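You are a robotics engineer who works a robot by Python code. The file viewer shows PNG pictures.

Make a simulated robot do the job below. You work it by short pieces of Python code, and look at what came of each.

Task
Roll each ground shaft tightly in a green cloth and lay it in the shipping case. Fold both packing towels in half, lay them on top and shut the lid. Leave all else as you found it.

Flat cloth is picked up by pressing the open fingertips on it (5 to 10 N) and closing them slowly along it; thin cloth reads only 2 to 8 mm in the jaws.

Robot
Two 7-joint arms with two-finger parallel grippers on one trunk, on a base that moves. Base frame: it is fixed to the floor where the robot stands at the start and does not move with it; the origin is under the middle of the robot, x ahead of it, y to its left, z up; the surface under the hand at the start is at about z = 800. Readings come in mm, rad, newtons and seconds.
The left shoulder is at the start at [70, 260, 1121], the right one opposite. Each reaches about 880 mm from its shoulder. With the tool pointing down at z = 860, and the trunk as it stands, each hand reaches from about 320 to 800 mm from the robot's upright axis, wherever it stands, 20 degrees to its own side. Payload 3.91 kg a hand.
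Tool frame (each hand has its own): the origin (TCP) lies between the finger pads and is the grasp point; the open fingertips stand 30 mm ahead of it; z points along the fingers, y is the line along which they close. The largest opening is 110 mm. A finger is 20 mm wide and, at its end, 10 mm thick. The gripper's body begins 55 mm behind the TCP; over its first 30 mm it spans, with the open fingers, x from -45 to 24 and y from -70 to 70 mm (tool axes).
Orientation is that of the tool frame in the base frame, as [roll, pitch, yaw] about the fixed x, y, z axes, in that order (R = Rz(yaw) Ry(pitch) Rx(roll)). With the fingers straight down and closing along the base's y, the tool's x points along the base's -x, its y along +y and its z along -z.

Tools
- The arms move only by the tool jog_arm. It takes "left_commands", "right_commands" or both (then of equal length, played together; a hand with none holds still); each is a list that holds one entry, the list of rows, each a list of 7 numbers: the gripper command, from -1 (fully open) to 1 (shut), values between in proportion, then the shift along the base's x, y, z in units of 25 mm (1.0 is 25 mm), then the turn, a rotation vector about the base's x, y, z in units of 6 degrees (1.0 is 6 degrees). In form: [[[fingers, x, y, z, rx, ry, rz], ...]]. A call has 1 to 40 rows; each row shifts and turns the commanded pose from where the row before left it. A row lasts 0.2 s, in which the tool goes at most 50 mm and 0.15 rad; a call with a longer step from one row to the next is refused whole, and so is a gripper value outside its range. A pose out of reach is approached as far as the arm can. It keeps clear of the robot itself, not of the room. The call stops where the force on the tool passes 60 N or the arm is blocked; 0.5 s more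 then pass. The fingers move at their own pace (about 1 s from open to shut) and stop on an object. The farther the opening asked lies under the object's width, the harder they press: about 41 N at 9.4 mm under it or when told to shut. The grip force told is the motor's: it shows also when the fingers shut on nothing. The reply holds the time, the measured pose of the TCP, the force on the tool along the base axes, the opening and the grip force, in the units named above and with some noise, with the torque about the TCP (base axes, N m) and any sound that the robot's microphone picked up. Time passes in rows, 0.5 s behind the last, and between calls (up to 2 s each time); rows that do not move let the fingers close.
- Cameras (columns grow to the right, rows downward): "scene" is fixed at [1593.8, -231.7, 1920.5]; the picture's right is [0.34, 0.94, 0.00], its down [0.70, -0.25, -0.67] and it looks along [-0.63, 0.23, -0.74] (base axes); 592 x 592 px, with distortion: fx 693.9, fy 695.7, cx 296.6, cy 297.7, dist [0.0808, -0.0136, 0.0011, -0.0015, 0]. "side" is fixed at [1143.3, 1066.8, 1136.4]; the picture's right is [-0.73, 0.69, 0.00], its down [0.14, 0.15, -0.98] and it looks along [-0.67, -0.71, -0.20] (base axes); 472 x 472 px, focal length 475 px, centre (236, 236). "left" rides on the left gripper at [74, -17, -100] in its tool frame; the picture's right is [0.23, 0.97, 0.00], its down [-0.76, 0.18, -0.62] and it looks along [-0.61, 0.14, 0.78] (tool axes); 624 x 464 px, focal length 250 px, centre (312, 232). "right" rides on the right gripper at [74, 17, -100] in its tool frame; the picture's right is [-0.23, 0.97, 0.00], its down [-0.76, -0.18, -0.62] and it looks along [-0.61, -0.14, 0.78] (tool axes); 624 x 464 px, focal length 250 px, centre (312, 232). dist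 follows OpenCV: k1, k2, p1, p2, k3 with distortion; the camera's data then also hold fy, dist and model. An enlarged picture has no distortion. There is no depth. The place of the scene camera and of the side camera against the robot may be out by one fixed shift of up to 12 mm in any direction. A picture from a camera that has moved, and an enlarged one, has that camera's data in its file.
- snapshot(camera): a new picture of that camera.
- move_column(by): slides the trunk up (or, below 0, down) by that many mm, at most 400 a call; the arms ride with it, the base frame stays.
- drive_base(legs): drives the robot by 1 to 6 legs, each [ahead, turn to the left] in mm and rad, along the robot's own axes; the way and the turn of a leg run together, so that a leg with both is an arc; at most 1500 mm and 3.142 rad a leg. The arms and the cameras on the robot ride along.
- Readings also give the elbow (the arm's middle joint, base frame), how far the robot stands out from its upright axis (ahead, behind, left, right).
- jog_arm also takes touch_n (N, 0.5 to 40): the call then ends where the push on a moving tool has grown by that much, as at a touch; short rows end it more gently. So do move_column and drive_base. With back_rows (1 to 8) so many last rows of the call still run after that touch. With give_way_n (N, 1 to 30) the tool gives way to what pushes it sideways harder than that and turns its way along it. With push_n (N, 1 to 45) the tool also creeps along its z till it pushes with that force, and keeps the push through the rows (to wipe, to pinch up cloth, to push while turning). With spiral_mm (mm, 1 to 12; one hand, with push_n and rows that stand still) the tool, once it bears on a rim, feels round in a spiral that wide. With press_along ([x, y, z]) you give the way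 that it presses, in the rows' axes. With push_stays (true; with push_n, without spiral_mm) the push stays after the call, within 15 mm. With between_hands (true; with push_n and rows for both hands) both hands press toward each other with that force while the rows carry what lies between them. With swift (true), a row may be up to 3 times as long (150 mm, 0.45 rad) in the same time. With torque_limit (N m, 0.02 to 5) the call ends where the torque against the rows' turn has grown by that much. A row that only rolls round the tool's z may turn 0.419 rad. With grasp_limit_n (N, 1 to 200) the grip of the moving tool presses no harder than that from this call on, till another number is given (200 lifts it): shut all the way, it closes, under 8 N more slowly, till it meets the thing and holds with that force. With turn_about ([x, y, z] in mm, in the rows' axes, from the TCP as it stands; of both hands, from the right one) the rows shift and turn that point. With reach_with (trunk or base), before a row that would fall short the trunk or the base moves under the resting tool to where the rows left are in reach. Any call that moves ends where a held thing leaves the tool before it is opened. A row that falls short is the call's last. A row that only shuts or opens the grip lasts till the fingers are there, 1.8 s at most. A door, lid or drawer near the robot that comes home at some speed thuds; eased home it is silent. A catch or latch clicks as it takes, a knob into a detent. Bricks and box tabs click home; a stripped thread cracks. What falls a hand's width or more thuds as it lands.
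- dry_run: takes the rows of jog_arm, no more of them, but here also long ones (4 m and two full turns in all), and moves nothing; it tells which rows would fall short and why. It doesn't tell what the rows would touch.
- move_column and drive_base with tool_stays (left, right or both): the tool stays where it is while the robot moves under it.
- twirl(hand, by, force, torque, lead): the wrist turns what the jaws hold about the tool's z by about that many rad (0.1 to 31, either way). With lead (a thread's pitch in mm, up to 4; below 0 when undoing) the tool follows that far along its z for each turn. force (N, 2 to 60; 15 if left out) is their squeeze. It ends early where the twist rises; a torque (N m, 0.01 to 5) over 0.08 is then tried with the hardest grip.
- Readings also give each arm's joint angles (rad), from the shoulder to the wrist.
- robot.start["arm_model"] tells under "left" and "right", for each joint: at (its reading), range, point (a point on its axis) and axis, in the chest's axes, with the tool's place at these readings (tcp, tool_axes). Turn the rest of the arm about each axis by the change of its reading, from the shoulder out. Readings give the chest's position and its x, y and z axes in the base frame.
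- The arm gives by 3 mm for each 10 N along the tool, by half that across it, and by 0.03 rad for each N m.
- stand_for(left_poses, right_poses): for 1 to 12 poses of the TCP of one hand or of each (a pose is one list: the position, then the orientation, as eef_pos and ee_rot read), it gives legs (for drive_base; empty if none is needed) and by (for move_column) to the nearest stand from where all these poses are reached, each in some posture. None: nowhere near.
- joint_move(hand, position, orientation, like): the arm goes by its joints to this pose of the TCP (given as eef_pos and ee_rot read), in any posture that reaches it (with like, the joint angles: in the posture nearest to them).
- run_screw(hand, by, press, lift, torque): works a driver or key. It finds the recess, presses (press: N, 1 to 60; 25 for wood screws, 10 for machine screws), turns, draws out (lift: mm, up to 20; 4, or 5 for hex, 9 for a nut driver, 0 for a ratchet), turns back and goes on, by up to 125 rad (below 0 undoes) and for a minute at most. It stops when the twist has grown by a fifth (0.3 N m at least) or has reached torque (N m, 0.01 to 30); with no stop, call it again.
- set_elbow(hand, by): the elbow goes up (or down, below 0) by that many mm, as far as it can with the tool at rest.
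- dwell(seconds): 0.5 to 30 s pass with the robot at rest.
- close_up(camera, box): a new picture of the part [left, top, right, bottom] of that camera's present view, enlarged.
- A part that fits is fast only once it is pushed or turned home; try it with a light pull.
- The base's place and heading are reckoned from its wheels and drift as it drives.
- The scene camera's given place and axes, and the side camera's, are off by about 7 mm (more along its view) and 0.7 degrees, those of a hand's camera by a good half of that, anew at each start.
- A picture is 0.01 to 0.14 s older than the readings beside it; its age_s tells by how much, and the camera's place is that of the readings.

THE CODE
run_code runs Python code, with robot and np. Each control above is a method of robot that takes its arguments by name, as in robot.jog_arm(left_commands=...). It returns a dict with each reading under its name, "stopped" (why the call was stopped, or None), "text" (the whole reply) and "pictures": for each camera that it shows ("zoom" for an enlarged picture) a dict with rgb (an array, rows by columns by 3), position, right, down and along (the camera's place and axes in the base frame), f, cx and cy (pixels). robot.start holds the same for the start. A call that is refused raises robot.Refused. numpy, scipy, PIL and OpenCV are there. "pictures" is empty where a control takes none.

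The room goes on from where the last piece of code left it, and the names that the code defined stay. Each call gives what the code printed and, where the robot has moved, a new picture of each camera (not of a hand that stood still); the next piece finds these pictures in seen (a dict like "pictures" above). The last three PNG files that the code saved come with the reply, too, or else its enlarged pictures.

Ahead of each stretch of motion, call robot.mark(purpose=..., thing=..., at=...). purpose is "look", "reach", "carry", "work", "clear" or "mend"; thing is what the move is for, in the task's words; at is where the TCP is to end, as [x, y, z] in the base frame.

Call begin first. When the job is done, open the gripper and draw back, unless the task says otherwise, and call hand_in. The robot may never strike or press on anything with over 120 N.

Request:
begin()

```text
The code runs in /workdir/runs/start0.
time: 0.0
left_eef_pos: [194.9, 635.0, 1007.7]
left_ee_rot: [-3.138, -0.002, 3.142]
left_wrist_force: [0.0, 0.0, 0.0]
left_moment: [0.0, 0.0, 0.0]
left_width: 109.9
left_finger_force: 0.1
left_joint angles: [2.281, 0.401, 1.41, 2.061, 1.103, 0.49, 2.077]
left_elbow: [322.0, 436.0, 1344.0]
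right_eef_pos: [454.2, 49.9, 1071.8]
right_ee_rot: [3.142, 0.0, -3.142]
right_wrist_force: [0.0, 0.0, 0.0]
right_moment: [0.0, 0.0, 0.0]
right_width: 109.9
right_finger_force: 0.0
right_joint angles: [2.548, -0.216, -2.253, 1.635, -0.538, 0.89, -2.712]
right_elbow: [290.0, -156.0, 1412.0]
trunk travel left (down, up): [-631.0, 309.0]
robot x, y, heading: [1.6, 4.6, 0.002]
stands out: [510.0, 280.0, 710.0, 330.0]
chest position: [0.2, 0.3, 1121.1]
chest axes: [[1.0, 0.0, -0.0001], [0.0, 1.0, -0.0003], [0.0001, 0.0003, 1.0]]
at 0 s; pictures: scene, right, left, side
```

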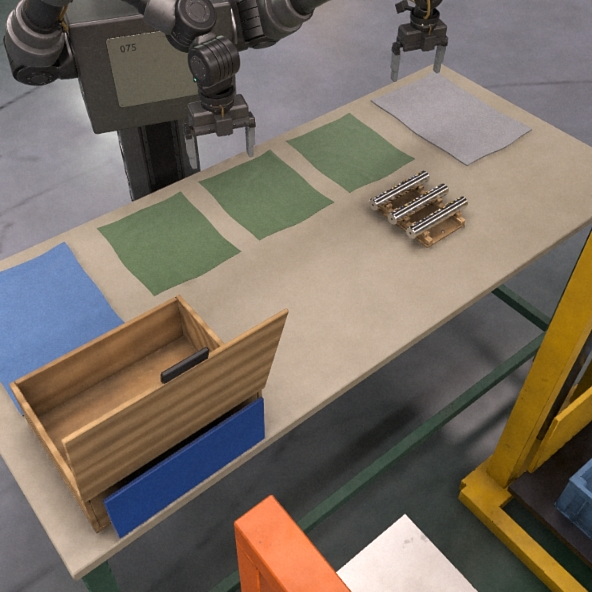

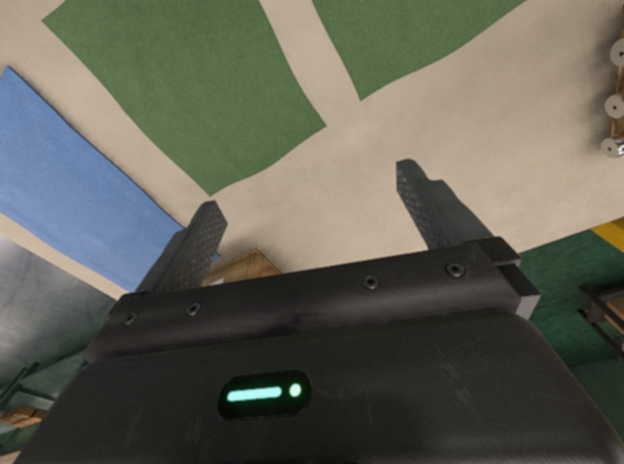

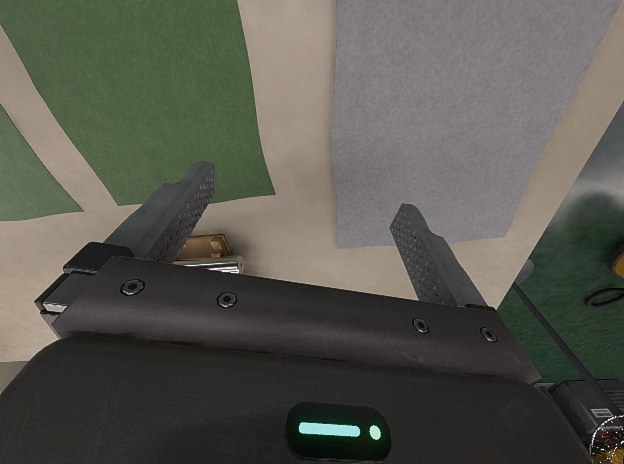

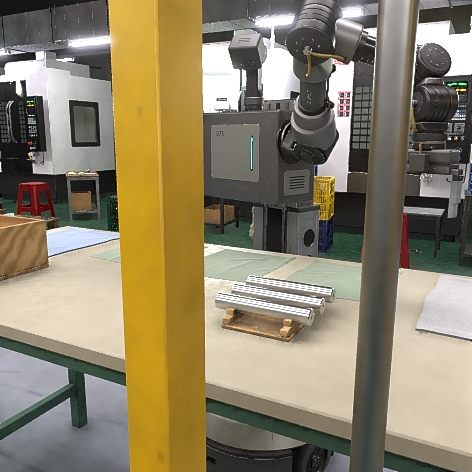

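```python
import numpy as np, cv2
from PIL import Image
print(robot.start.keys())
for k,v in robot.start['pictures'].items():
    print(k,{a:(b if a!='rgb' else b.shape) for a,b in v.items()})
print(robot.start['arm_model'])
def save(p,name):
    Image.fromarray(p['rgb']).save(name)
r=robot.close_up(camera='scene',box=[350,150,490,270]); z1=r['pictures']['zoom']; save(z1,'z1.png'); print({a:(b if a!='rgb' else b.shape) for a,b in z1.items()})
r=robot.close_up(camera='scene',box=[0,270,310,580]); z2=r['pictures']['zoom']; save(z2,'z2.png')
r=robot.close_up(camera='side',box=[200,250,350,370]); z3=r['pictures']['zoom']; save(z3,'z3.png')
```

```text
dict_keys(['stopped', 'text', 'time', 'left_eef_pos', 'left_ee_rot', 'left_wrist_force', 'left_moment', 'left_width', 'left_finger_force', 'left_joint angles', 'left_elbow', 'right_eef_pos', 'right_ee_rot', 'right_wrist_force', 'right_moment', 'right_width', 'right_finger_force', 'right_joint angles', 'right_elbow', 'trunk travel left (down, up)', 'robot x, y, heading', 'stands out', 'chest position', 'chest axes', 'pictures', 'arm_model'])
scene {'position': array([1593.8, -231.7, 1920.5]), 'right': array([0.3427, 0.9394, 0.    ]), 'down': array([ 0.6952, -0.2536, -0.6726]), 'along': array([-0.6318,  0.2305, -0.74  ]), 'f': 693.9, 'cx': 296.6, 'cy': 297.7, 'fy': 695.7, 'dist': array([ 0.0808, -0.0136,  0.0011, -0.0015,  0.    ]), 'model': 'radial', 'age_s': 0.045, 'rgb': (592, 592, 3)}
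right {'position': array([ 379.7,   66.5, 1171.9]), 'right': array([2.282e-01, 9.736e-01, 4.000e-04]), 'down': array([ 0.7619, -0.1789,  0.6225]), 'along': array([ 0.6062, -0.1416, -0.7826]), 'f': 250.5, 'cx': 312.0, 'cy': 232.0, 'age_s': 0.039, 'rgb': (464, 624, 3)}
left {'position': array([ 121. ,  617.7, 1107.7]), 'right': array([-0.2259,  0.9741, -0.0017]), 'down': array([0.7631, 0.178 , 0.6213]), 'along': array([ 0.6055,  0.1391, -0.7836]), 'f': 250.5, 'cx': 312.0, 'cy': 232.0, 'age_s': 0.041, 'rgb': (464, 624, 3)}
side {'position': array([1143.3, 1066.8, 1136.4]), 'right': array([-0.7263,  0.6874,  0.    ]), 'down': array([ 0.1408,  0.1487, -0.9788]), 'along': array([-0.6728, -0.7109, -0.2048]), 'f': 475.0, 'cx': 236.0, 'cy': 236.0, 'age_s': 0.031, 'rgb': (472, 472, 3)}
{'left': {'at': [2.28184, 0.40212, 1.4104, 2.06088, 1.10357, 0.49061, 2.07624], 'range': [[-1.15192, 2.96706], [-0.40143, 2.56563], [-2.56563, 2.56563], [0.03491, 2.51327], [-1.46608, 1.46608], [-2.00713, 2.00713], [-3.00197, 3.00197]], 'point': [[69.9, 187.5, 0.1], [69.9, 259.9, 0.2], [149.0, 304.3, 68.3], [321.4, 436.1, 223.4], [177.2, 603.3, 145.5], [194.8, 635.0, 77.0], [194.8, 634.9, 22.0]], 'axis': [[0.0, -1.0, -0.0003], [-0.6527, -0.0002, 0.7576], [-0.6972, -0.3912, -0.6008], [-0.597, -0.1472, 0.7886], [-0.4283, -0.7728, -0.4684], [-0.8746, 0.4849, -0.0003], [0.0012, 0.003, 1.0]], 'slides': [False, False, False, False, False, False, False], 'tcp': [194.6, 634.5, -113.0], 'tool_axes': [[-1.0, 0.0007, 0.0012], [0.0007, 1.0, -0.003], [-0.0012, -0.003, -1.0]]}, 'right': {'at': [2.54818, -0.21572, -2.25374, 1.63537, -0.53669, 0.88942, -2.71224], 'range': [[-1.15192, 2.96706], [-0.40143, 2.56563], [-2.56563, 2.56563], [0.03491, 2.51327], [-1.46608, 1.46608], [-2.00713, 2.00713], [-3.00197, 3.00197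]], 'point': [[69.9, -188.1, 0.0], [69.9, -260.4, 0.0], [131.8, -236.2, 92.0], [289.8, -156.1, 291.3], [399.1, 24.4, 189.7], [453.9, 49.4, 140.9], [453.9, 49.4, 85.9]], 'axis': [[0.0, -1.0, -0.0003], [0.8292, 0.0001, -0.559], [0.5461, 0.2138, 0.81], [-0.7187, 0.6164, 0.3218], [0.5727, 0.2622, 0.7767], [-0.416, 0.9094, -0.0003], [0.0002, -0.0002, -1.0]], 'slides': [False, False, False, False, False, False, False], 'tcp': [453.9, 49.4, -49.1], 'tool_axes': [[-1.0, 0.0002, -0.0002], [0.0002, 1.0, -0.0002], [0.0002, -0.0002, -1.0]]}}
{'position': array([1593.8, -231.7, 1920.5]), 'right': array([0.3427, 0.9394, 0.    ]), 'down': array([ 0.6952, -0.2536, -0.6726]), 'along': array([-0.6318,  0.2305, -0.74  ]), 'f': 2951.4, 'cx': -226.7, 'cy': 666.7, 'age_s': 0.045, 'rgb': (592, 592, 3)}
at 0 s; pictures: z1.png, z2.png, z3.png
```

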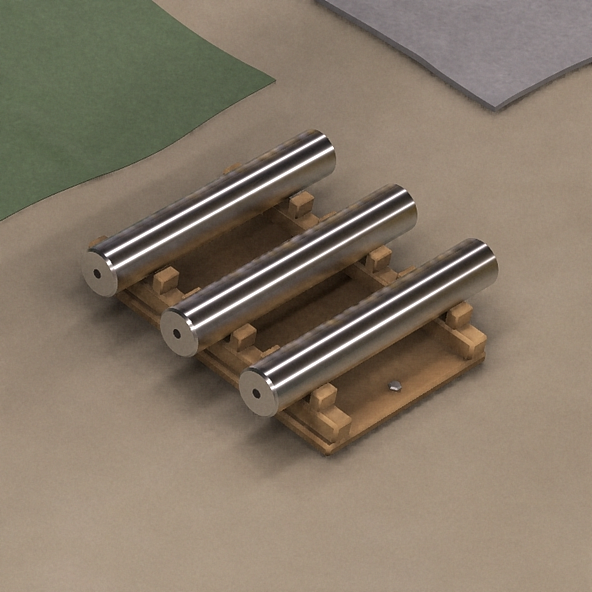

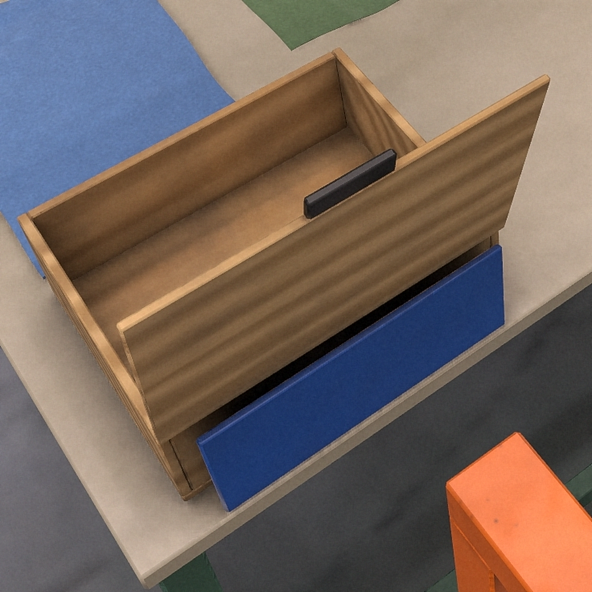

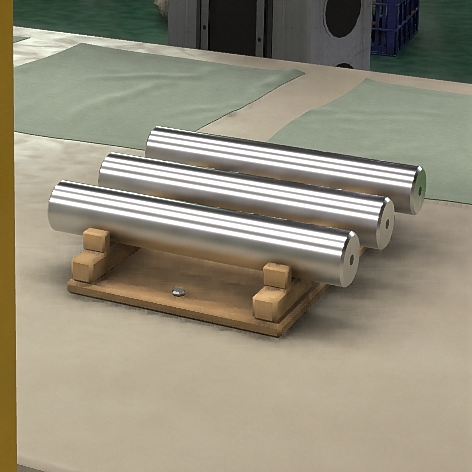

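```python
def proj(p,P):
    P=np.atleast_2d(np.asarray(P,float)); d=P-p['position']
    x=d@p['right']; y=d@p['down']; z=d@p['along']
    x=x/z;y=y/z
    if 'dist' in p and p['dist'] is not None:
        k1,k2,p1,p2,k3=p['dist']; r2=x*x+y*y; rad=1+k1*r2+k2*r2**2+k3*r2**3
        x,y=x*rad+2*p1*x*y+p2*(r2+2*x*x), y*rad+p1*(r2+2*y*y)+2*p2*x*y
    return np.stack([x*p['f']+p['cx'],y*p.get('fy',p['f'])+p['cy']],1)
def ray(p,uv):
    u,v=uv; x=(u-p['cx'])/p['f']; y=(v-p['cy'])/p.get('fy',p['f'])
    if 'dist' in p and p['dist'] is not None:
        K=np.array([[p['f'],0,p['cx']],[0,p.get('fy',p['f']),p['cy']],[0,0,1]])
        x,y=cv2.undistortPoints(np.array([[[u,v]]],float),K,np.array(p['dist'],float))[0,0]
    d=x*p['right']+y*p['down']+p['along']; return d/np.linalg.norm(d)
def onz(p,uv,z=800):
    d=ray(p,uv); t=(z-p['position'][2])/d[2]; return p['position']+t*d
def tri(*obs):
    A=np.zeros((3,3));b=np.zeros(3)
    for p,uv in obs:
        d=ray(p,uv);M=np.eye(3)-np.outer(d,d);A+=M;b+=M@p['position']
    X=np.linalg.solve(A,b)
    res=[np.linalg.norm(np.cross(X-p['position'],ray(p,uv))) for p,uv in obs]
    return X.round(1),np.round(res,1)
def topdown(p,x0,x1,y0,y1,z=800,s=1.0,grid=50,name=None):
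    # picture: up = +x, left = +y
    H=int((x1-x0)*s);W=int((y1-y0)*s)
    xs=x1-(np.arange(H)+.5)/s; ys=y1-(np.arange(W)+.5)/s
    X,Y=np.meshgrid(xs,ys,indexing='ij')
    P=np.stack([X.ravel(),Y.ravel(),np.full(X.size,z)],1)
    uv=proj(p,P).astype(np.float32)
    bad=((P-p['position'])@p['along'])<=0; uv[bad]=-10
    im=cv2.remap(p['rgb'],uv[:,0].reshape(H,W),uv[:,1].reshape(H,W),cv2.INTER_CUBIC)
    im=np.ascontiguousarray(im)
    if grid:
        ov=im.copy()
        for x in np.arange(np.ceil(x0/grid)*grid,x1,grid):
            r=int((x1-x)*s); cv2.line(ov,(0,r),(W,r),(255,255,0),1); cv2.putText(im,str(int(x)),(0,r-2),0,0.4,(255,0,0),1);cv2.putText(ov,str(int(x)),(0,r-2),0,0.4,(255,0,0),1)
        for y in np.arange(np.ceil(y0/grid)*grid,y1,grid):
            c=int((y1-y)*s); cv2.line(ov,(c,0),(c,H),(255,255,0),1); cv2.putText(im,str(int(y)),(c+1,10),0,0.4,(255,0,0),1);cv2.putText(ov,str(int(y)),(c+1,10),0,0.4,(255,0,0),1)
        im=cv2.addWeighted(im,0.7,ov,0.3,0)
    if name: Image.fromarray(im).save(name)
    return im
S0=robot.start['pictures']
topdown(S0['scene'],100,1050,-800,1000,s=0.85,grid=100,name='td.png')
r=robot.close_up(camera='scene',box=[80,90,430,320]); z4=r['pictures']['zoom']; save(z4,'z4.png')
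r=robot.close_up(camera='side',box=[0,190,130,320]); z5=r['pictures']['zoom']; save(z5,'z5.png')
```

```text
at 0 s; pictures: td.png, z4.png, z5.png
```

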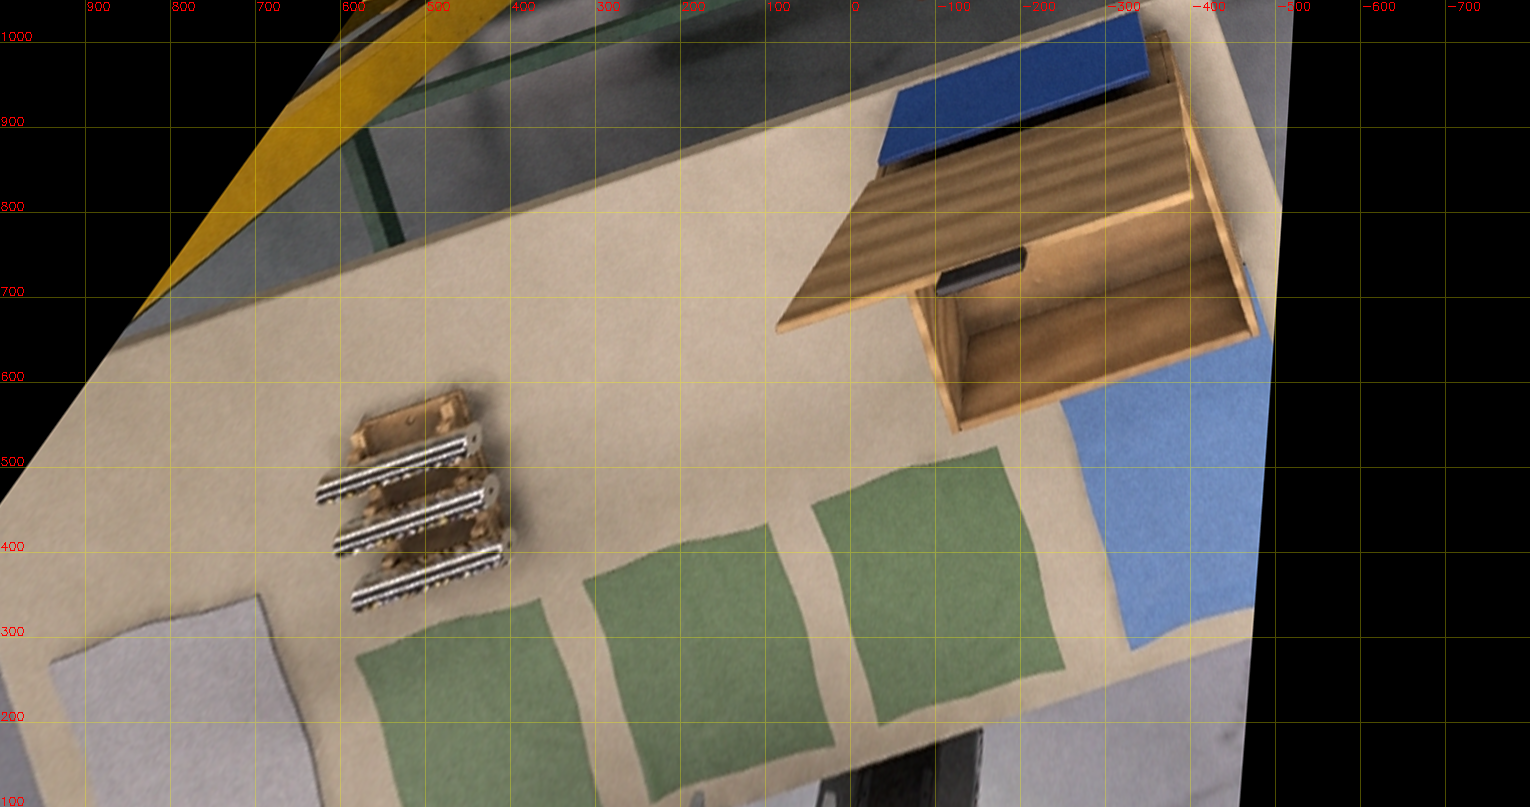

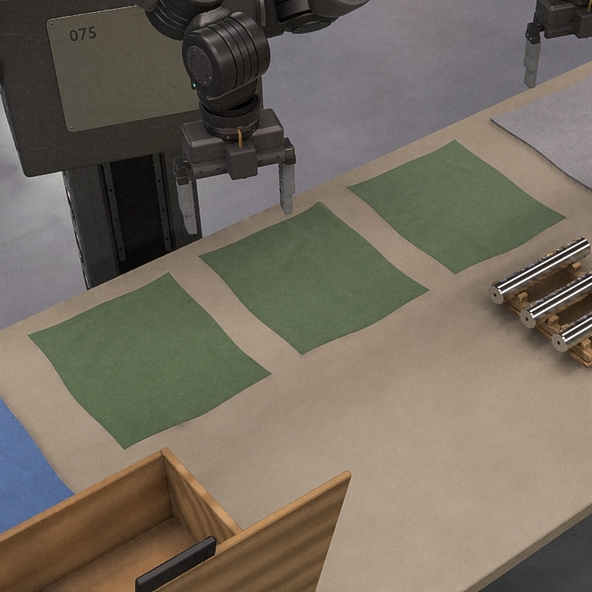

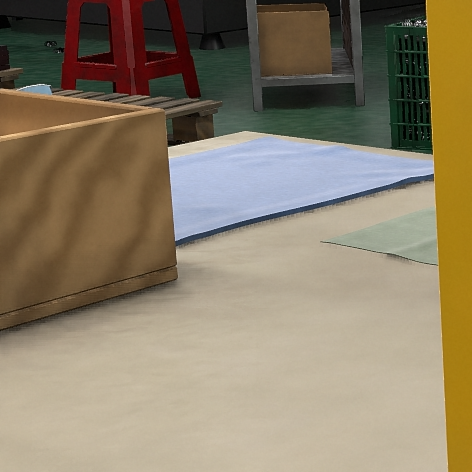

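```python
sc=S0['scene'];R=S0['right'];L=S0['left'];sd=S0['side']
print('cloth R far right',tri((z4,(124,449)),(R,(211,196))))
print('cloth R far left',tri((z4,(271,374)),(R,(327,126))))
print('cloth R near right',tri((z4,(28,335)),(R,(41,20))))
print('cloth M far right',tri((z4,(302,355)),(R,(361,100))))
print('cloth M far left',tri((z4,(429,289)),(L,(84,211))))
print('cloth L far right',tri((z4,(455,274)),(L,(118,206))))
print('cloth L far left',tri((z4,(566,217)),(L,(275,194))))
print('grey far right',tri((z1,(497,108)),(L,(338,248))))
for a,b in [((97,273),(420,191)),((177,333),(385,224)),((257,394),(353,260))]:
    print('end -y',onz(z1,a,840),'end +y',onz(z3,b,840))
topdown(R,150,750,-500,500,s=1.2,grid=50,name='a.png')
topdown(L,-50,550,100,1100,s=1.2,grid=50,name='b.png')
topdown(sc,-200,600,-600,1100,s=0.9,grid=100,name='c.png')
```

```text
cloth R far right (array([ 544.5, -160.2,  809.2]), array([14.5, 14.5]))
cloth R far left (array([477.9,  52.7, 818.3]), array([11.4, 11.4]))
cloth R near right (array([ 290. , -242.7,  805.4]), array([15.6, 15.6]))
cloth M far right (array([457. , 101.7, 820.5]), array([10.1, 10.1]))
cloth M far left (array([385.4, 324.7, 805.7]), array([17., 17.]))
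cloth L far right (array([364.8, 375. , 805. ]), array([17.1, 17.1]))
cloth L far left (array([290.8, 592.7, 809.3]), array([15.9, 15.9]))
grey far right (array([362.3, 703.9, 813.6]), array([13., 13.]))
end -y [452.36845456 378.70195951 840.        ] end +y [416.31928285 568.55138932 840.        ]
end -y [513.9917807  399.17944674 840.        ] end +y [478.34146375 588.49623968 840.        ]
end -y [573.84677965 418.47485102 840.        ] end +y [535.41887031 609.87766885 840.        ]
at 0 s; pictures: a.png, b.png, c.png
```

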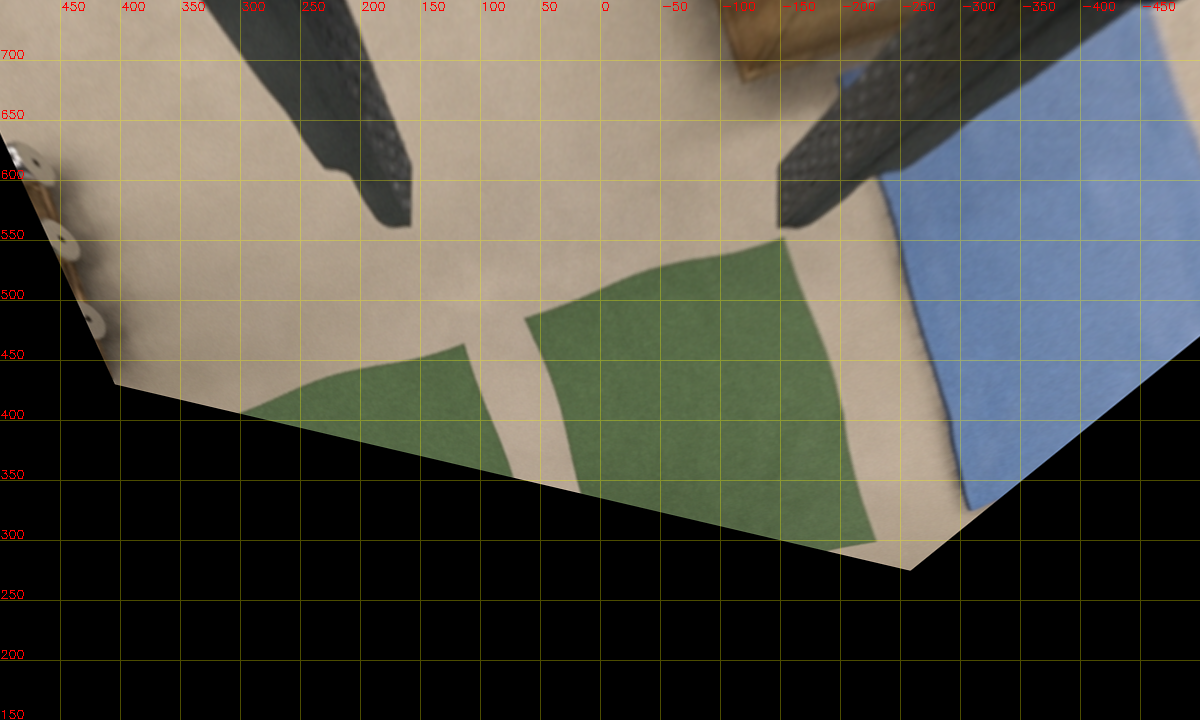

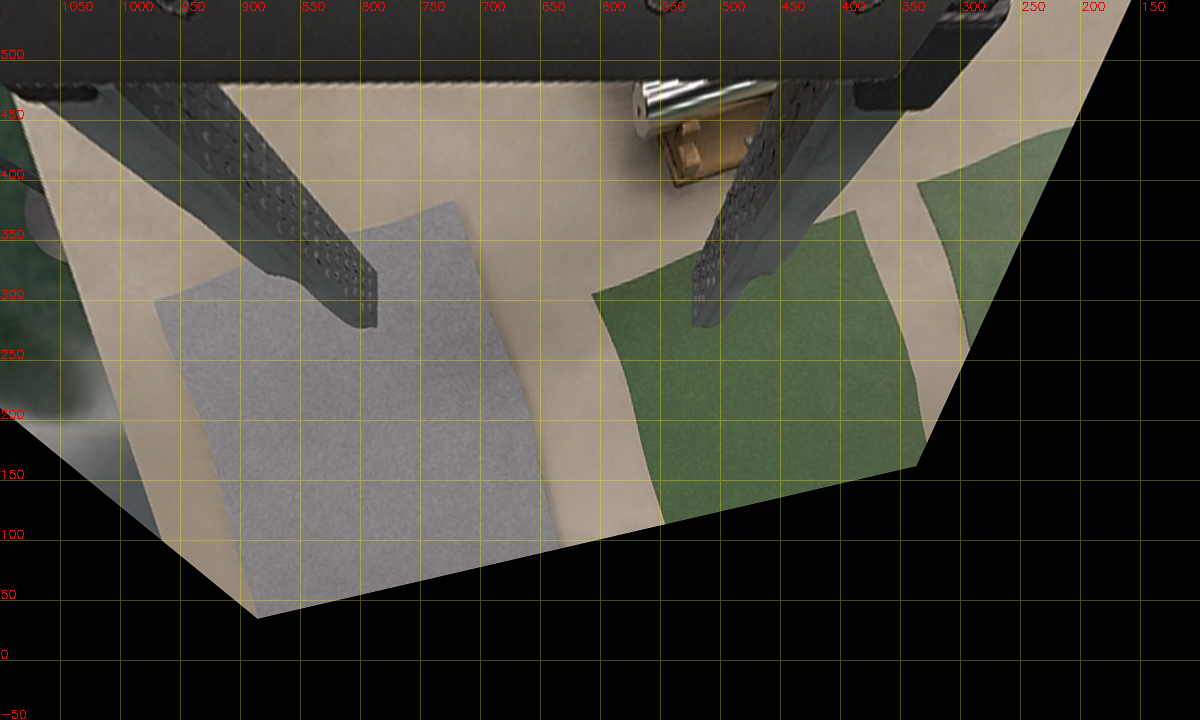

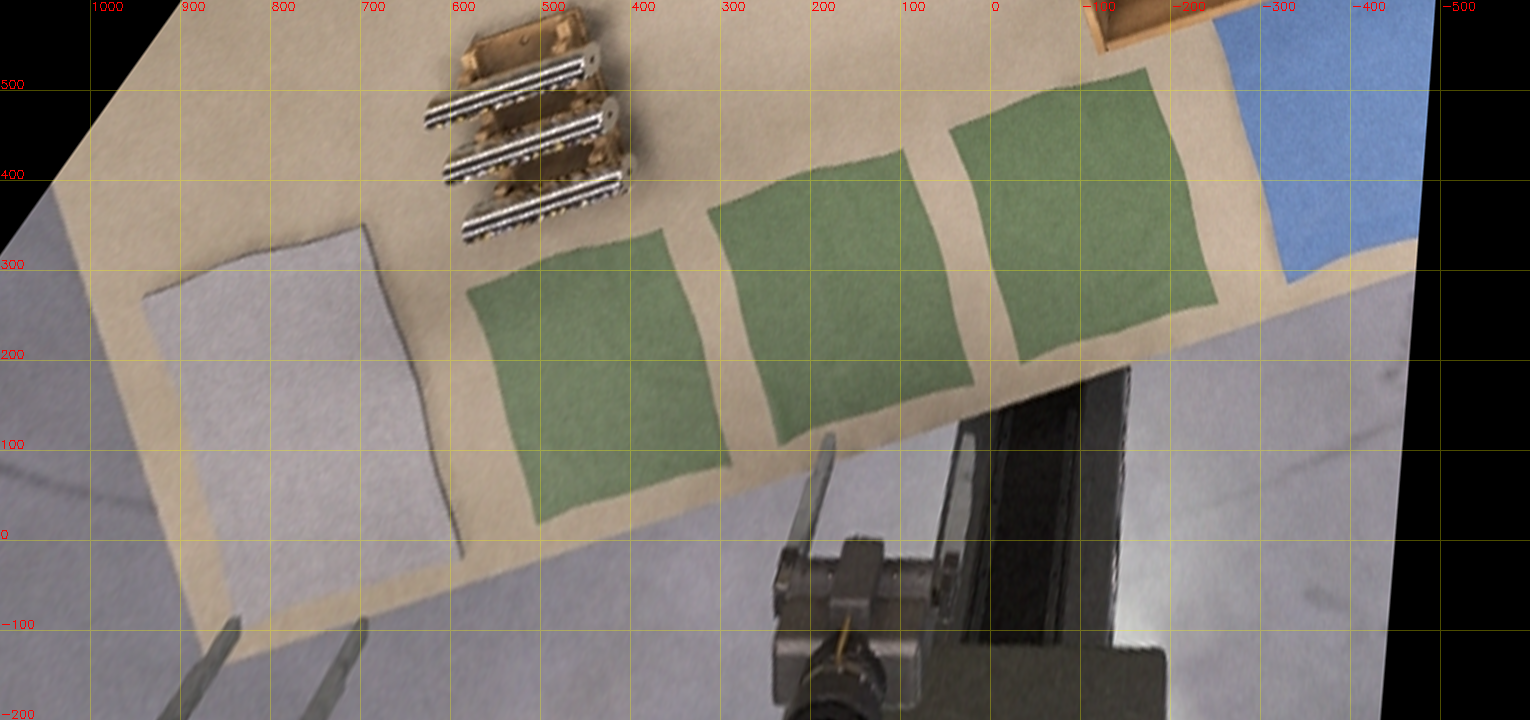

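```python
import time
def zoom(cam,box,name=None):
    p=robot.close_up(camera=cam,box=box)['pictures']['zoom']
    if name: save(p,name)
    return p
def tips(pos,rot,w):
    from scipy.spatial.transform import Rotation as Ro
    M=Ro.from_euler('xyz',rot).as_matrix()
    return np.array([np.array(pos)+M@np.array([sx*10,sy*(w/2+t),30]) for sy in(-1,1) for sx in(-1,1) for t in (0,10)])
def overlay(p,P,name=None,col=(255,0,0),r=2):
    im=p['rgb'].copy()
    for u,v in proj(p,P): cv2.circle(im,(int(round(u)),int(round(v))),r,col,-1)
    if name: Image.fromarray(im).save(name)
    return im
st=robot.start
TR=tips(st['right_eef_pos'],st['right_ee_rot'],109.9);TL=tips(st['left_eef_pos'],st['left_ee_rot'],109.9)
za=zoom('scene',[170,90,270,190]); zb=zoom('scene',[370,0,470,100]); zc=zoom('side',[385,130,472,230])
Image.fromarray(np.hstack([overlay(za,TR),overlay(zb,TL)])).save('a.png')
overlay(zc,TL,'b.png')
zr=zoom('right',[170,100,470,300]); zl=zoom('left',[160,110,460,310])
Image.fromarray(np.hstack([overlay(zr,TR),overlay(zl,TL)])).save('c.png')
print(proj(za,TR).round(),proj(zb,TL).round(),proj(zc,TL).round(),proj(zr,TR).round(),proj(zl,TL).round(),zr['rgb'].shape)
```

```text
[[241. 492.]
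 [213. 498.]
 [226. 459.]
 [198. 465.]
 [545. 426.]
 [572. 420.]
 [528. 393.]
 [555. 387.]] [[240. 488.]
 [219. 492.]
 [219. 465.]
 [198. 469.]
 [469. 442.]
 [489. 438.]
 [447. 420.]
 [467. 415.]] [[128. 391.]
 [108. 388.]
 [150. 386.]
 [129. 383.]
 [374. 422.]
 [399. 425.]
 [394. 416.]
 [419. 419.]] [[134. 286.]
 [105. 292.]
 [106. 233.]
 [ 74. 240.]
 [495. 216.]
 [532. 209.]
 [495. 150.]
 [535. 141.]] [[120. 195.]
 [ 83. 188.]
 [120. 129.]
 [ 79. 120.]
 [481. 265.]
 [511. 270.]
 [510. 211.]
 [542. 218.]] (464, 624, 3)
at 0 s; pictures: a.png, b.png, c.png
```

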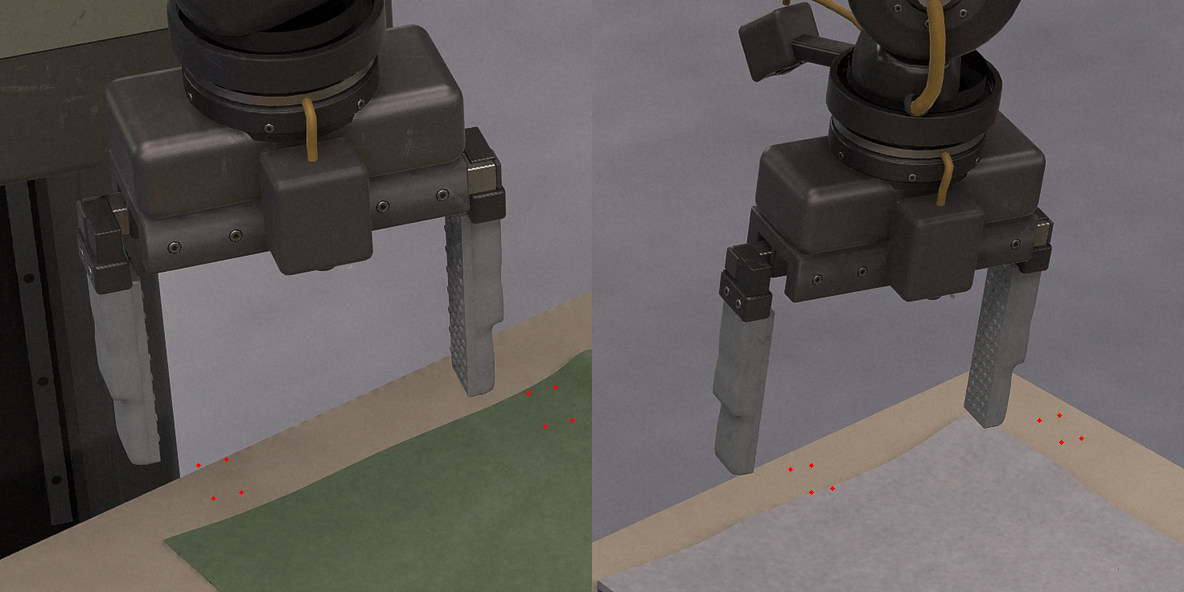

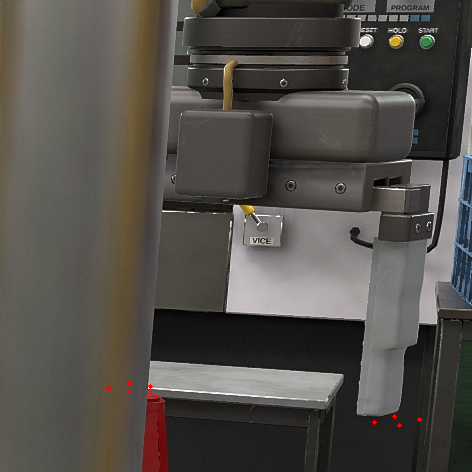

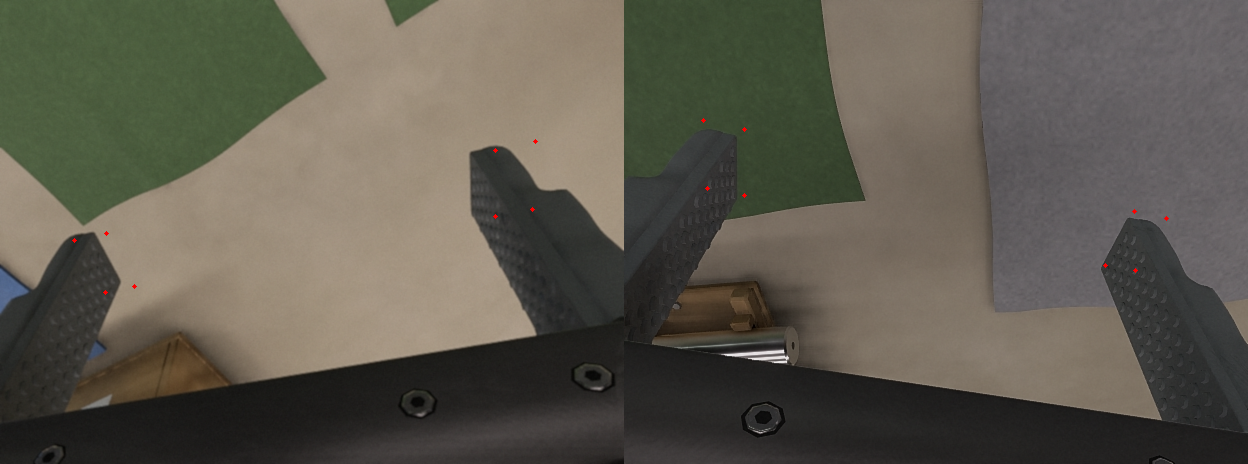

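```python
zr2=zoom('right',[0,0,160,120]); zr3=zoom('right',[504,30,624,170]); zl2=zoom('left',[40,160,200,280]); zl3=zoom('left',[420,190,560,295])
Image.fromarray(np.vstack([np.hstack([zr2['rgb'],zr3['rgb']]),np.hstack([zl2['rgb'],zl3['rgb']])])).save('a.png')
s1=zoom('scene',[40,170,200,330]); s2=zoom('scene',[190,130,350,290]); s3=zoom('scene',[280,80,440,240]); s4=zoom('scene',[400,40,560,200])
Image.fromarray(np.vstack([np.hstack([s1['rgb'],s2['rgb']]),np.hstack([s3['rgb'],s4['rgb']])])).save('b.png')
d1=zoom('side',[390,255,472,355]); 
Image.fromarray(np.hstack([d1['rgb'],z5['rgb'],z3['rgb']])).save('c.png')
```

```text
at 0 s; pictures: a.png, b.png, c.png
```

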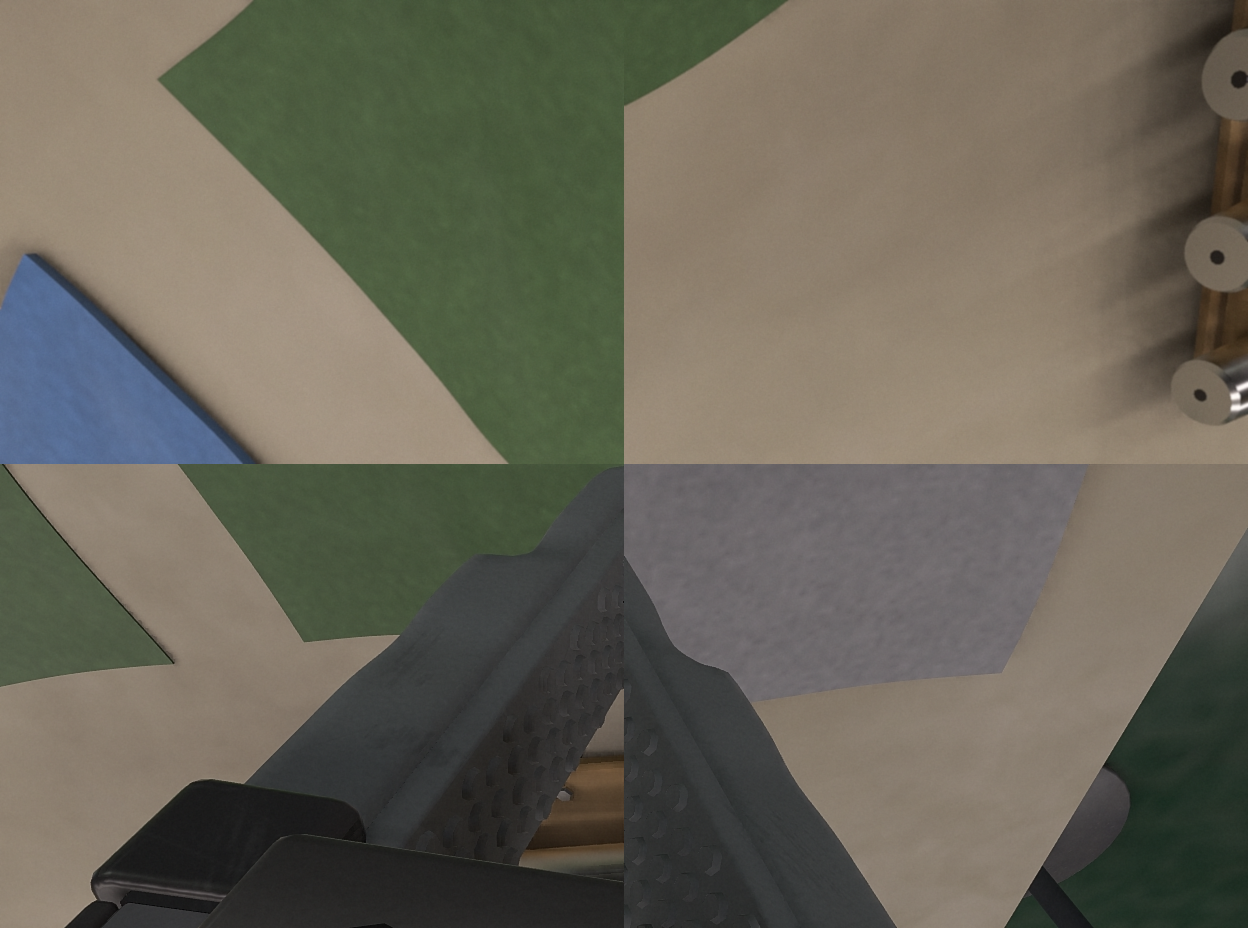

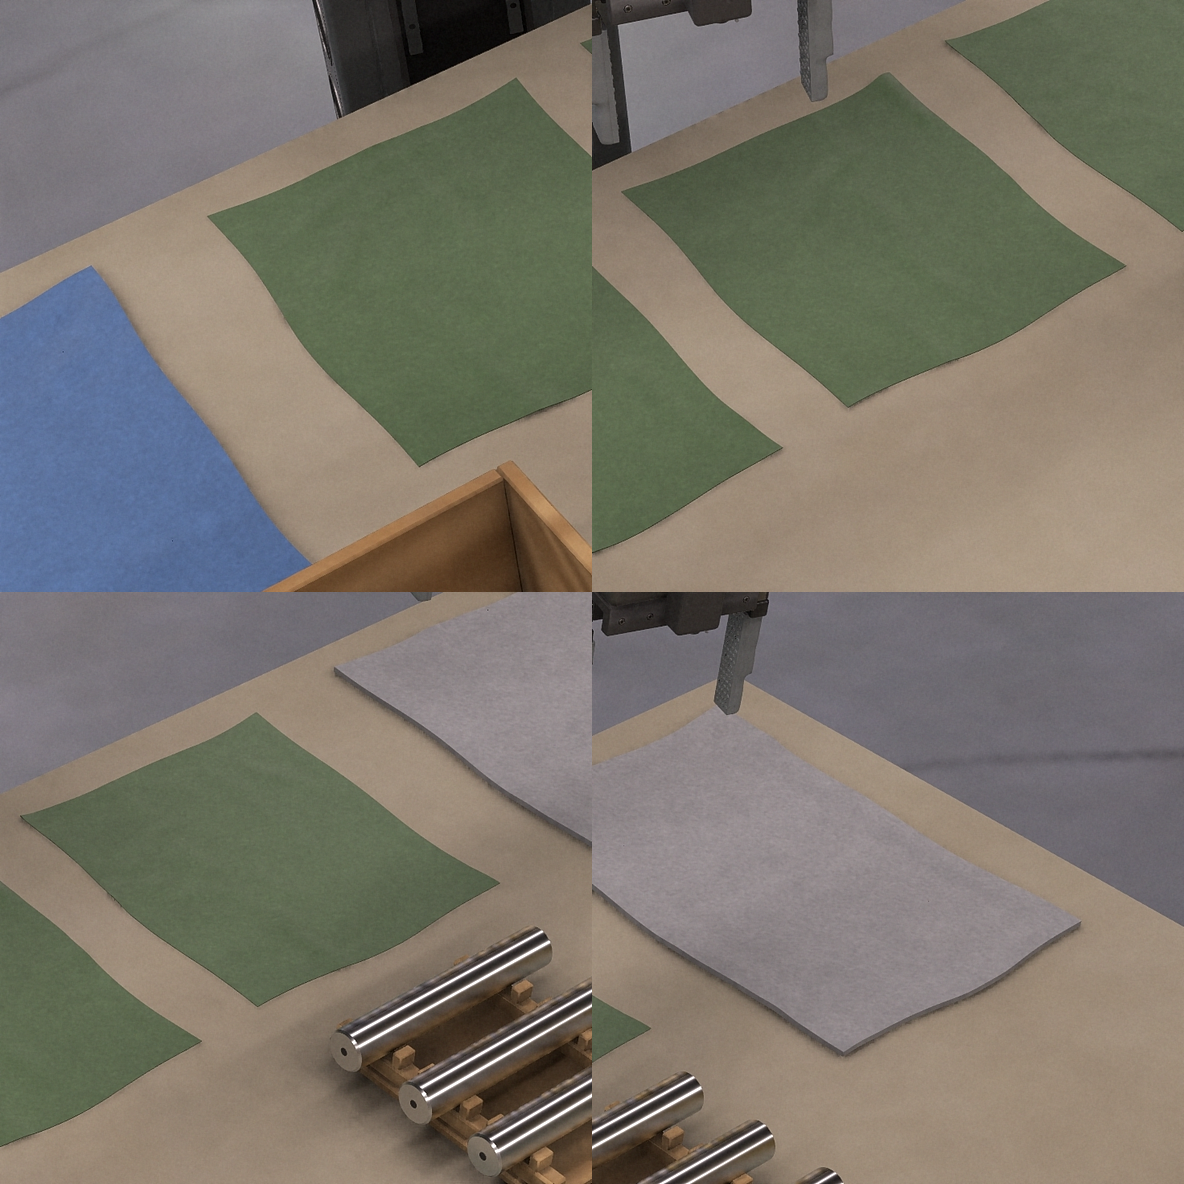

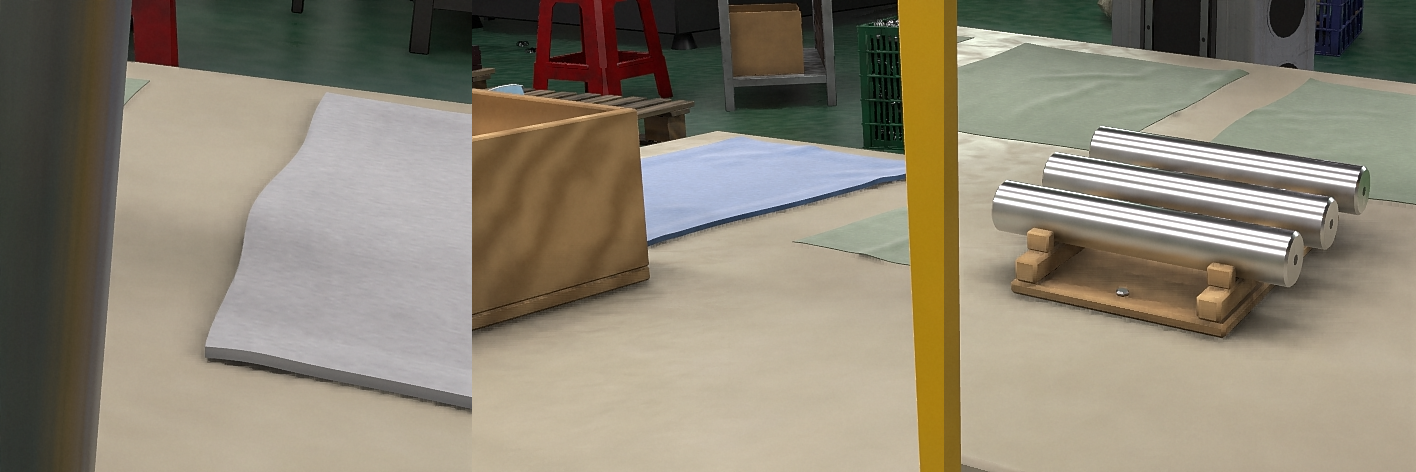

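```python
from scipy.spatial.transform import Rotation as Ro
from scipy.optimize import least_squares
def camM(p): return np.stack([p['right'],p['down'],p['along']],1)
def corr(p,c):
    q=dict(p); M=camM(p); M2=M@Ro.from_rotvec(c[3:]).as_matrix()
    q['position']=p['position']+M@c[:3]; q['right'],q['down'],q['along']=M2.T
    return q
def toolpt(side,v,s=st):
    return np.array(s[side+'_eef_pos'])+Ro.from_euler('xyz',s[side+'_ee_rot']).as_matrix()@np.array(v,float)
# observations: name -> list of (cam, pic, uv)
OB={
'cRfr':[('scene',s1,(419,466)),('right',zr,(83,225)),('side',z5,(321,241))],
'cRfl':[('scene',s2,(191,448)),('right',zr,(327,78))],
'cRnr':[('scene',s1,(207,216)),('right',zr2,(157,79))],
'cMfr':[('scene',s2,(256,407)),('right',zr,(396,26))],
'cMfl':[('scene',s2,(535,266)),('left',zl2,(175,199))],
'cLfr':[('scene',s3,(258,414)),('left',zl2,(304,178))],
'cLfl':[('scene',s3,(500,291)),('left',zl,(241,200))],
'cMnl':[('scene',s2,(297,72)),('side',z3,(305,72))],
'cLnr':[('scene',s3,(20,224)),('side',z3,(366,79))],
'cLnl':[('scene',s3,(256,120)),('side',d1,(150,80))],
'gfr':[('scene',s4,(253,458)),('left',zl,(371,311)),('side',d1,(205,347))],
'gfl':[('scene',s4,(488,330)),('left',zl3,(378,208))],
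'gnr':[('scene',s3,(334,76)),('side',d1,(326,93))],
'bnl':[('scene',s1,(91,265)),('right',zr2,(26,255))],
'sh0':[('scene',z1,(97,273)),('right',zr3,(615,79))],
'sh1':[('scene',z1,(177,333)),('right',zr3,(593,257))],
'sh2':[('scene',z1,(257,394)),('right',zr3,(576,395))],
'sh0L':[('side',z3,(420,191)),('left',zl,(169,345))],
'screw':[('scene',z1,(395,385)),('side',z3,(179,292))],
'caseTop':[('scene',s1,(511,461)),('side',z5,(165,111))],
}
FX=[('right',zr,(94,233),'right',(1,-55)),('right',zr,(120,282),'right',(-1,-55)),('right',zr,(470,152),'right',(1,55)),('right',zr,(472,214),'right',(-1,55)),
('left',zl,(113,137),'left',(1,-55)),('left',zl,(113,196),'left',(-1,-55)),('left',zl,(505,218),'left',(1,55)),('left',zl,(478,268),'left',(-1,55)),
('scene',za,(160,461),'right',(-1,-55)),('scene',za,(467,396),'right',(-1,55)),('scene',za,(451,368),'right',(1,55)),
('scene',zb,(162,472),'left',(-1,-55)),('scene',zb,(391,428),'left',(-1,55)),('scene',zb,(373,408),'left',(1,55)),('side',zc,(357,414),'left',(-1,55))]
cams=['scene','side','left','right']; names=list(OB)
X0=np.array([tri(*[(p,uv) for c,p,uv in OB[n]])[0] for n in names])
def res(x):
    C={c:x[6*i:6*i+6] for i,c in enumerate(cams)}; hw,zt,dy,zc_=x[24:28]; X=x[28:].reshape(-1,3); r=[]
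    for n,P in zip(names,X):
        for c,p,uv in OB[n]: r+=list((proj(corr(p,C[c]),P)[0]-uv)/1.5)
        if n[0]=='c' and n!='caseTop': r.append((P[2]-zc_)/1.0)
    for c,p,uv,h,(sx,y) in FX: r+=list((proj(corr(p,C[c]),toolpt(h,(sx*hw,y+np.sign(y)*dy,zt)))[0]-uv)/2.5)
    for c in cams:
        s=(8,0.012) if c in('scene','side') else (3,0.007)
        r+=list(C[c][:3]/s[0])+list(C[c][3:]/s[1])
    r+=[(hw-9)/1.5,(zt-30)/0.7,dy/0.5,(zc_-801)/6]
    return np.array(r)
sol=least_squares(res,np.r_[np.zeros(24),9,30,0,801,X0.ravel()],x_scale='jac')
x=sol.x; CC={c:x[6*i:6*i+6] for i,c in enumerate(cams)}
print(sol.cost,len(sol.fun),x[24:28]); 
for c in cams: print(c,CC[c][:3].round(1),np.degrees(CC[c][3:]).round(2))
PT=dict(zip(names,x[28:].reshape(-1,3)))
for n in names: print(n,PT[n].round(1))
print(np.abs(sol.fun).max(), sol.fun.round(1))
```

```text
9.603272991661566 152 [9.27219313e+00 3.02235956e+01 3.11872105e-01 8.01181695e+02]
scene [ 3.4  4.4 -1.3] [-0.18  1.02 -0.34]
side [ 3.5  1.5 -1.5] [-0.2   0.19 -0.23]
left [ 1.1 -1.5 -0.3] [-0.06  0.16  0.04]
right [ 4.1  2.1 -5.1] [0.38 0.39 0.06]
cRfr [ 552.3 -146.3  800.9]
cRfl [483.9  71.8 801.3]
cRnr [ 297.  -225.4  801.3]
cMfr [462.3 121.5 801.4]
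cMfl [393.8 341.2 801.2]
cLfr [372.5 391.1 801.3]
cLfl [302.7 609.8 801.1]
cMnl [136.7 261.4 801.2]
cLnr [114.8 312.1 801.3]
cLnl [ 45.7 530.8 800.9]
gfr [376.  723.2 805.2]
gfl [294.9 970.7 804.3]
gnr [ 14.3 610.7 804.7]
bnl [ 323.9 -300.1  805.5]
sh0 [472.7 404.5 838. ]
sh1 [533.5 425.  837.9]
sh2 [592.1 445.  837.6]
sh0L [414.3 576.2 837. ]
screw [584.7 538.9 809.3]
caseTop [ 678.6 -109.8  922.5]
1.684182191021602 [ 0.  -0.1 -0.   0.3  0.1 -0.1 -0.2 -0.3  0.2  0.3 -0.1  0.1 -0.1  0.
  0.1 -0.   0.1 -0.2  0.2  0.2 -0.1  0.2  0.2  0.1 -0.1 -0.1  0.   0.3
  0.2 -0.1 -0.1  0.1 -0.1 -0.1  0.1  0.1 -0.1  0.  -0.2 -0.1  0.2  0.
 -0.1  0.3  0.2 -0.2  0.1  0.1 -0.1 -0.1 -0.2 -0.3 -0.7  0.8  0.6  0.5
  0.2 -0.2 -0.   0.   0.   0.   0.1 -0.3 -0.1  0.2  0.5  0.4 -0.2  0.
 -0.2  0.2  0.1  0.  -0.2  0.2  0.1  0.   0.1 -0.1 -0.1 -0.  -0.1 -0.1
  0.1 -0.1 -0.  -0.2 -0.1  0.2 -0.  -0.1 -0.1  0.1  0.1  0.2  0.3  0.
 -0.1  0.5 -0.3 -0.7 -0.  -0.2  0.2  0.5 -0.3 -0.1 -0.1 -0.4 -0.1 -0.1
  0.2  0.2  0.1 -0.6  0.3 -0.4  0.6 -0.1 -0.3 -0.6  0.2  0.3  0.4  0.6
 -0.2 -0.3  1.5 -0.5  0.4  0.2 -0.2 -0.3  0.3 -0.3  0.4 -0.5 -0.1 -0.2
  0.4  0.1  1.4  0.7 -1.7  0.9  1.   0.2  0.2  0.3  0.6  0. ]
at 0 s; pictures: none, as the robot has not moved
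```

```python
def fx(p,cam): return corr(p,CC[cam])
def Z(cam,box,name=None): return fx(zoom(cam,box,name),cam)
def snap(cam): return fx(robot.snapshot(camera=cam)['pictures'][cam],cam)
a=onz(fx(s1,'scene'),(0,272),800); b=onz(fx(s4,'scene'),(143,80),800); c=onz(fx(s3,'scene'),(0,195),800)
print(a,b,c,np.degrees(np.arctan2(-(c-a)[0],(c-a)[1])),np.degrees(np.arctan2(-(b-a)[0],(b-a)[1])))
PH=np.arctan2(-(c-a)[0],(c-a)[1])
U=np.array([np.cos(PH),np.sin(PH),0]);V=np.array([-np.sin(PH),np.cos(PH),0]);W=np.array([0,0,1.]);TM=np.stack([U,V,W],1)
def T(P): return (np.asarray(P,float)@TM)
def B(t): return (np.asarray(t,float)@TM.T)
for n in names: print(n,T(PT[n]).round(1))
print('edge',T(a),T(b))
c1=Z('scene',[130,280,300,450]); c2=Z('scene',[0,360,190,550]); c3=Z('scene',[140,325,230,415]); c4=Z('scene',[60,460,160,560])
Image.fromarray(np.vstack([np.hstack([c1['rgb'],c2['rgb']]),np.hstack([c3['rgb'],c4['rgb']])])).save('a.png')
```

```text
[ 304.61495274 -354.61837216  800.        ] [-116.7675819   902.53774415  800.        ] [ 73.58216099 311.26173823 800.        ] 19.134654024352766 18.530488200228085
cRfr [ 473.9 -319.3  800.9]
cRfl [480.7 -90.8 801.3]
cRnr [ 206.7 -310.3  801.3]
cMfr [476.6 -36.7 801.4]
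cMfl [483.9 193.3 801.2]
cLfr [480.1 247.4 801.3]
cLfl [485.9 476.9 801.1]
cMnl [214.8 202.1 801.2]
cLnr [210.8 257.2 801.3]
cLnl [217.2 486.4 800.9]
gfr [592.3 560.  805.2]
gfl [596.8 820.4 804.3]
gnr [213.7 572.3 804.7]
bnl [ 207.6 -389.7  805.5]
sh0 [579.2 227.2 838. ]
sh1 [643.4 226.7 837.9]
sh2 [705.3 226.3 837.6]
sh0L [580.3 408.6 837. ]
screw [729.  317.4 809.3]
caseTop [ 605.1 -326.2  922.5]
edge [ 171.54509654 -434.87554445  800.        ] [185.52600832 890.9484542  800.        ]
at 0 s; pictures: a.png
```

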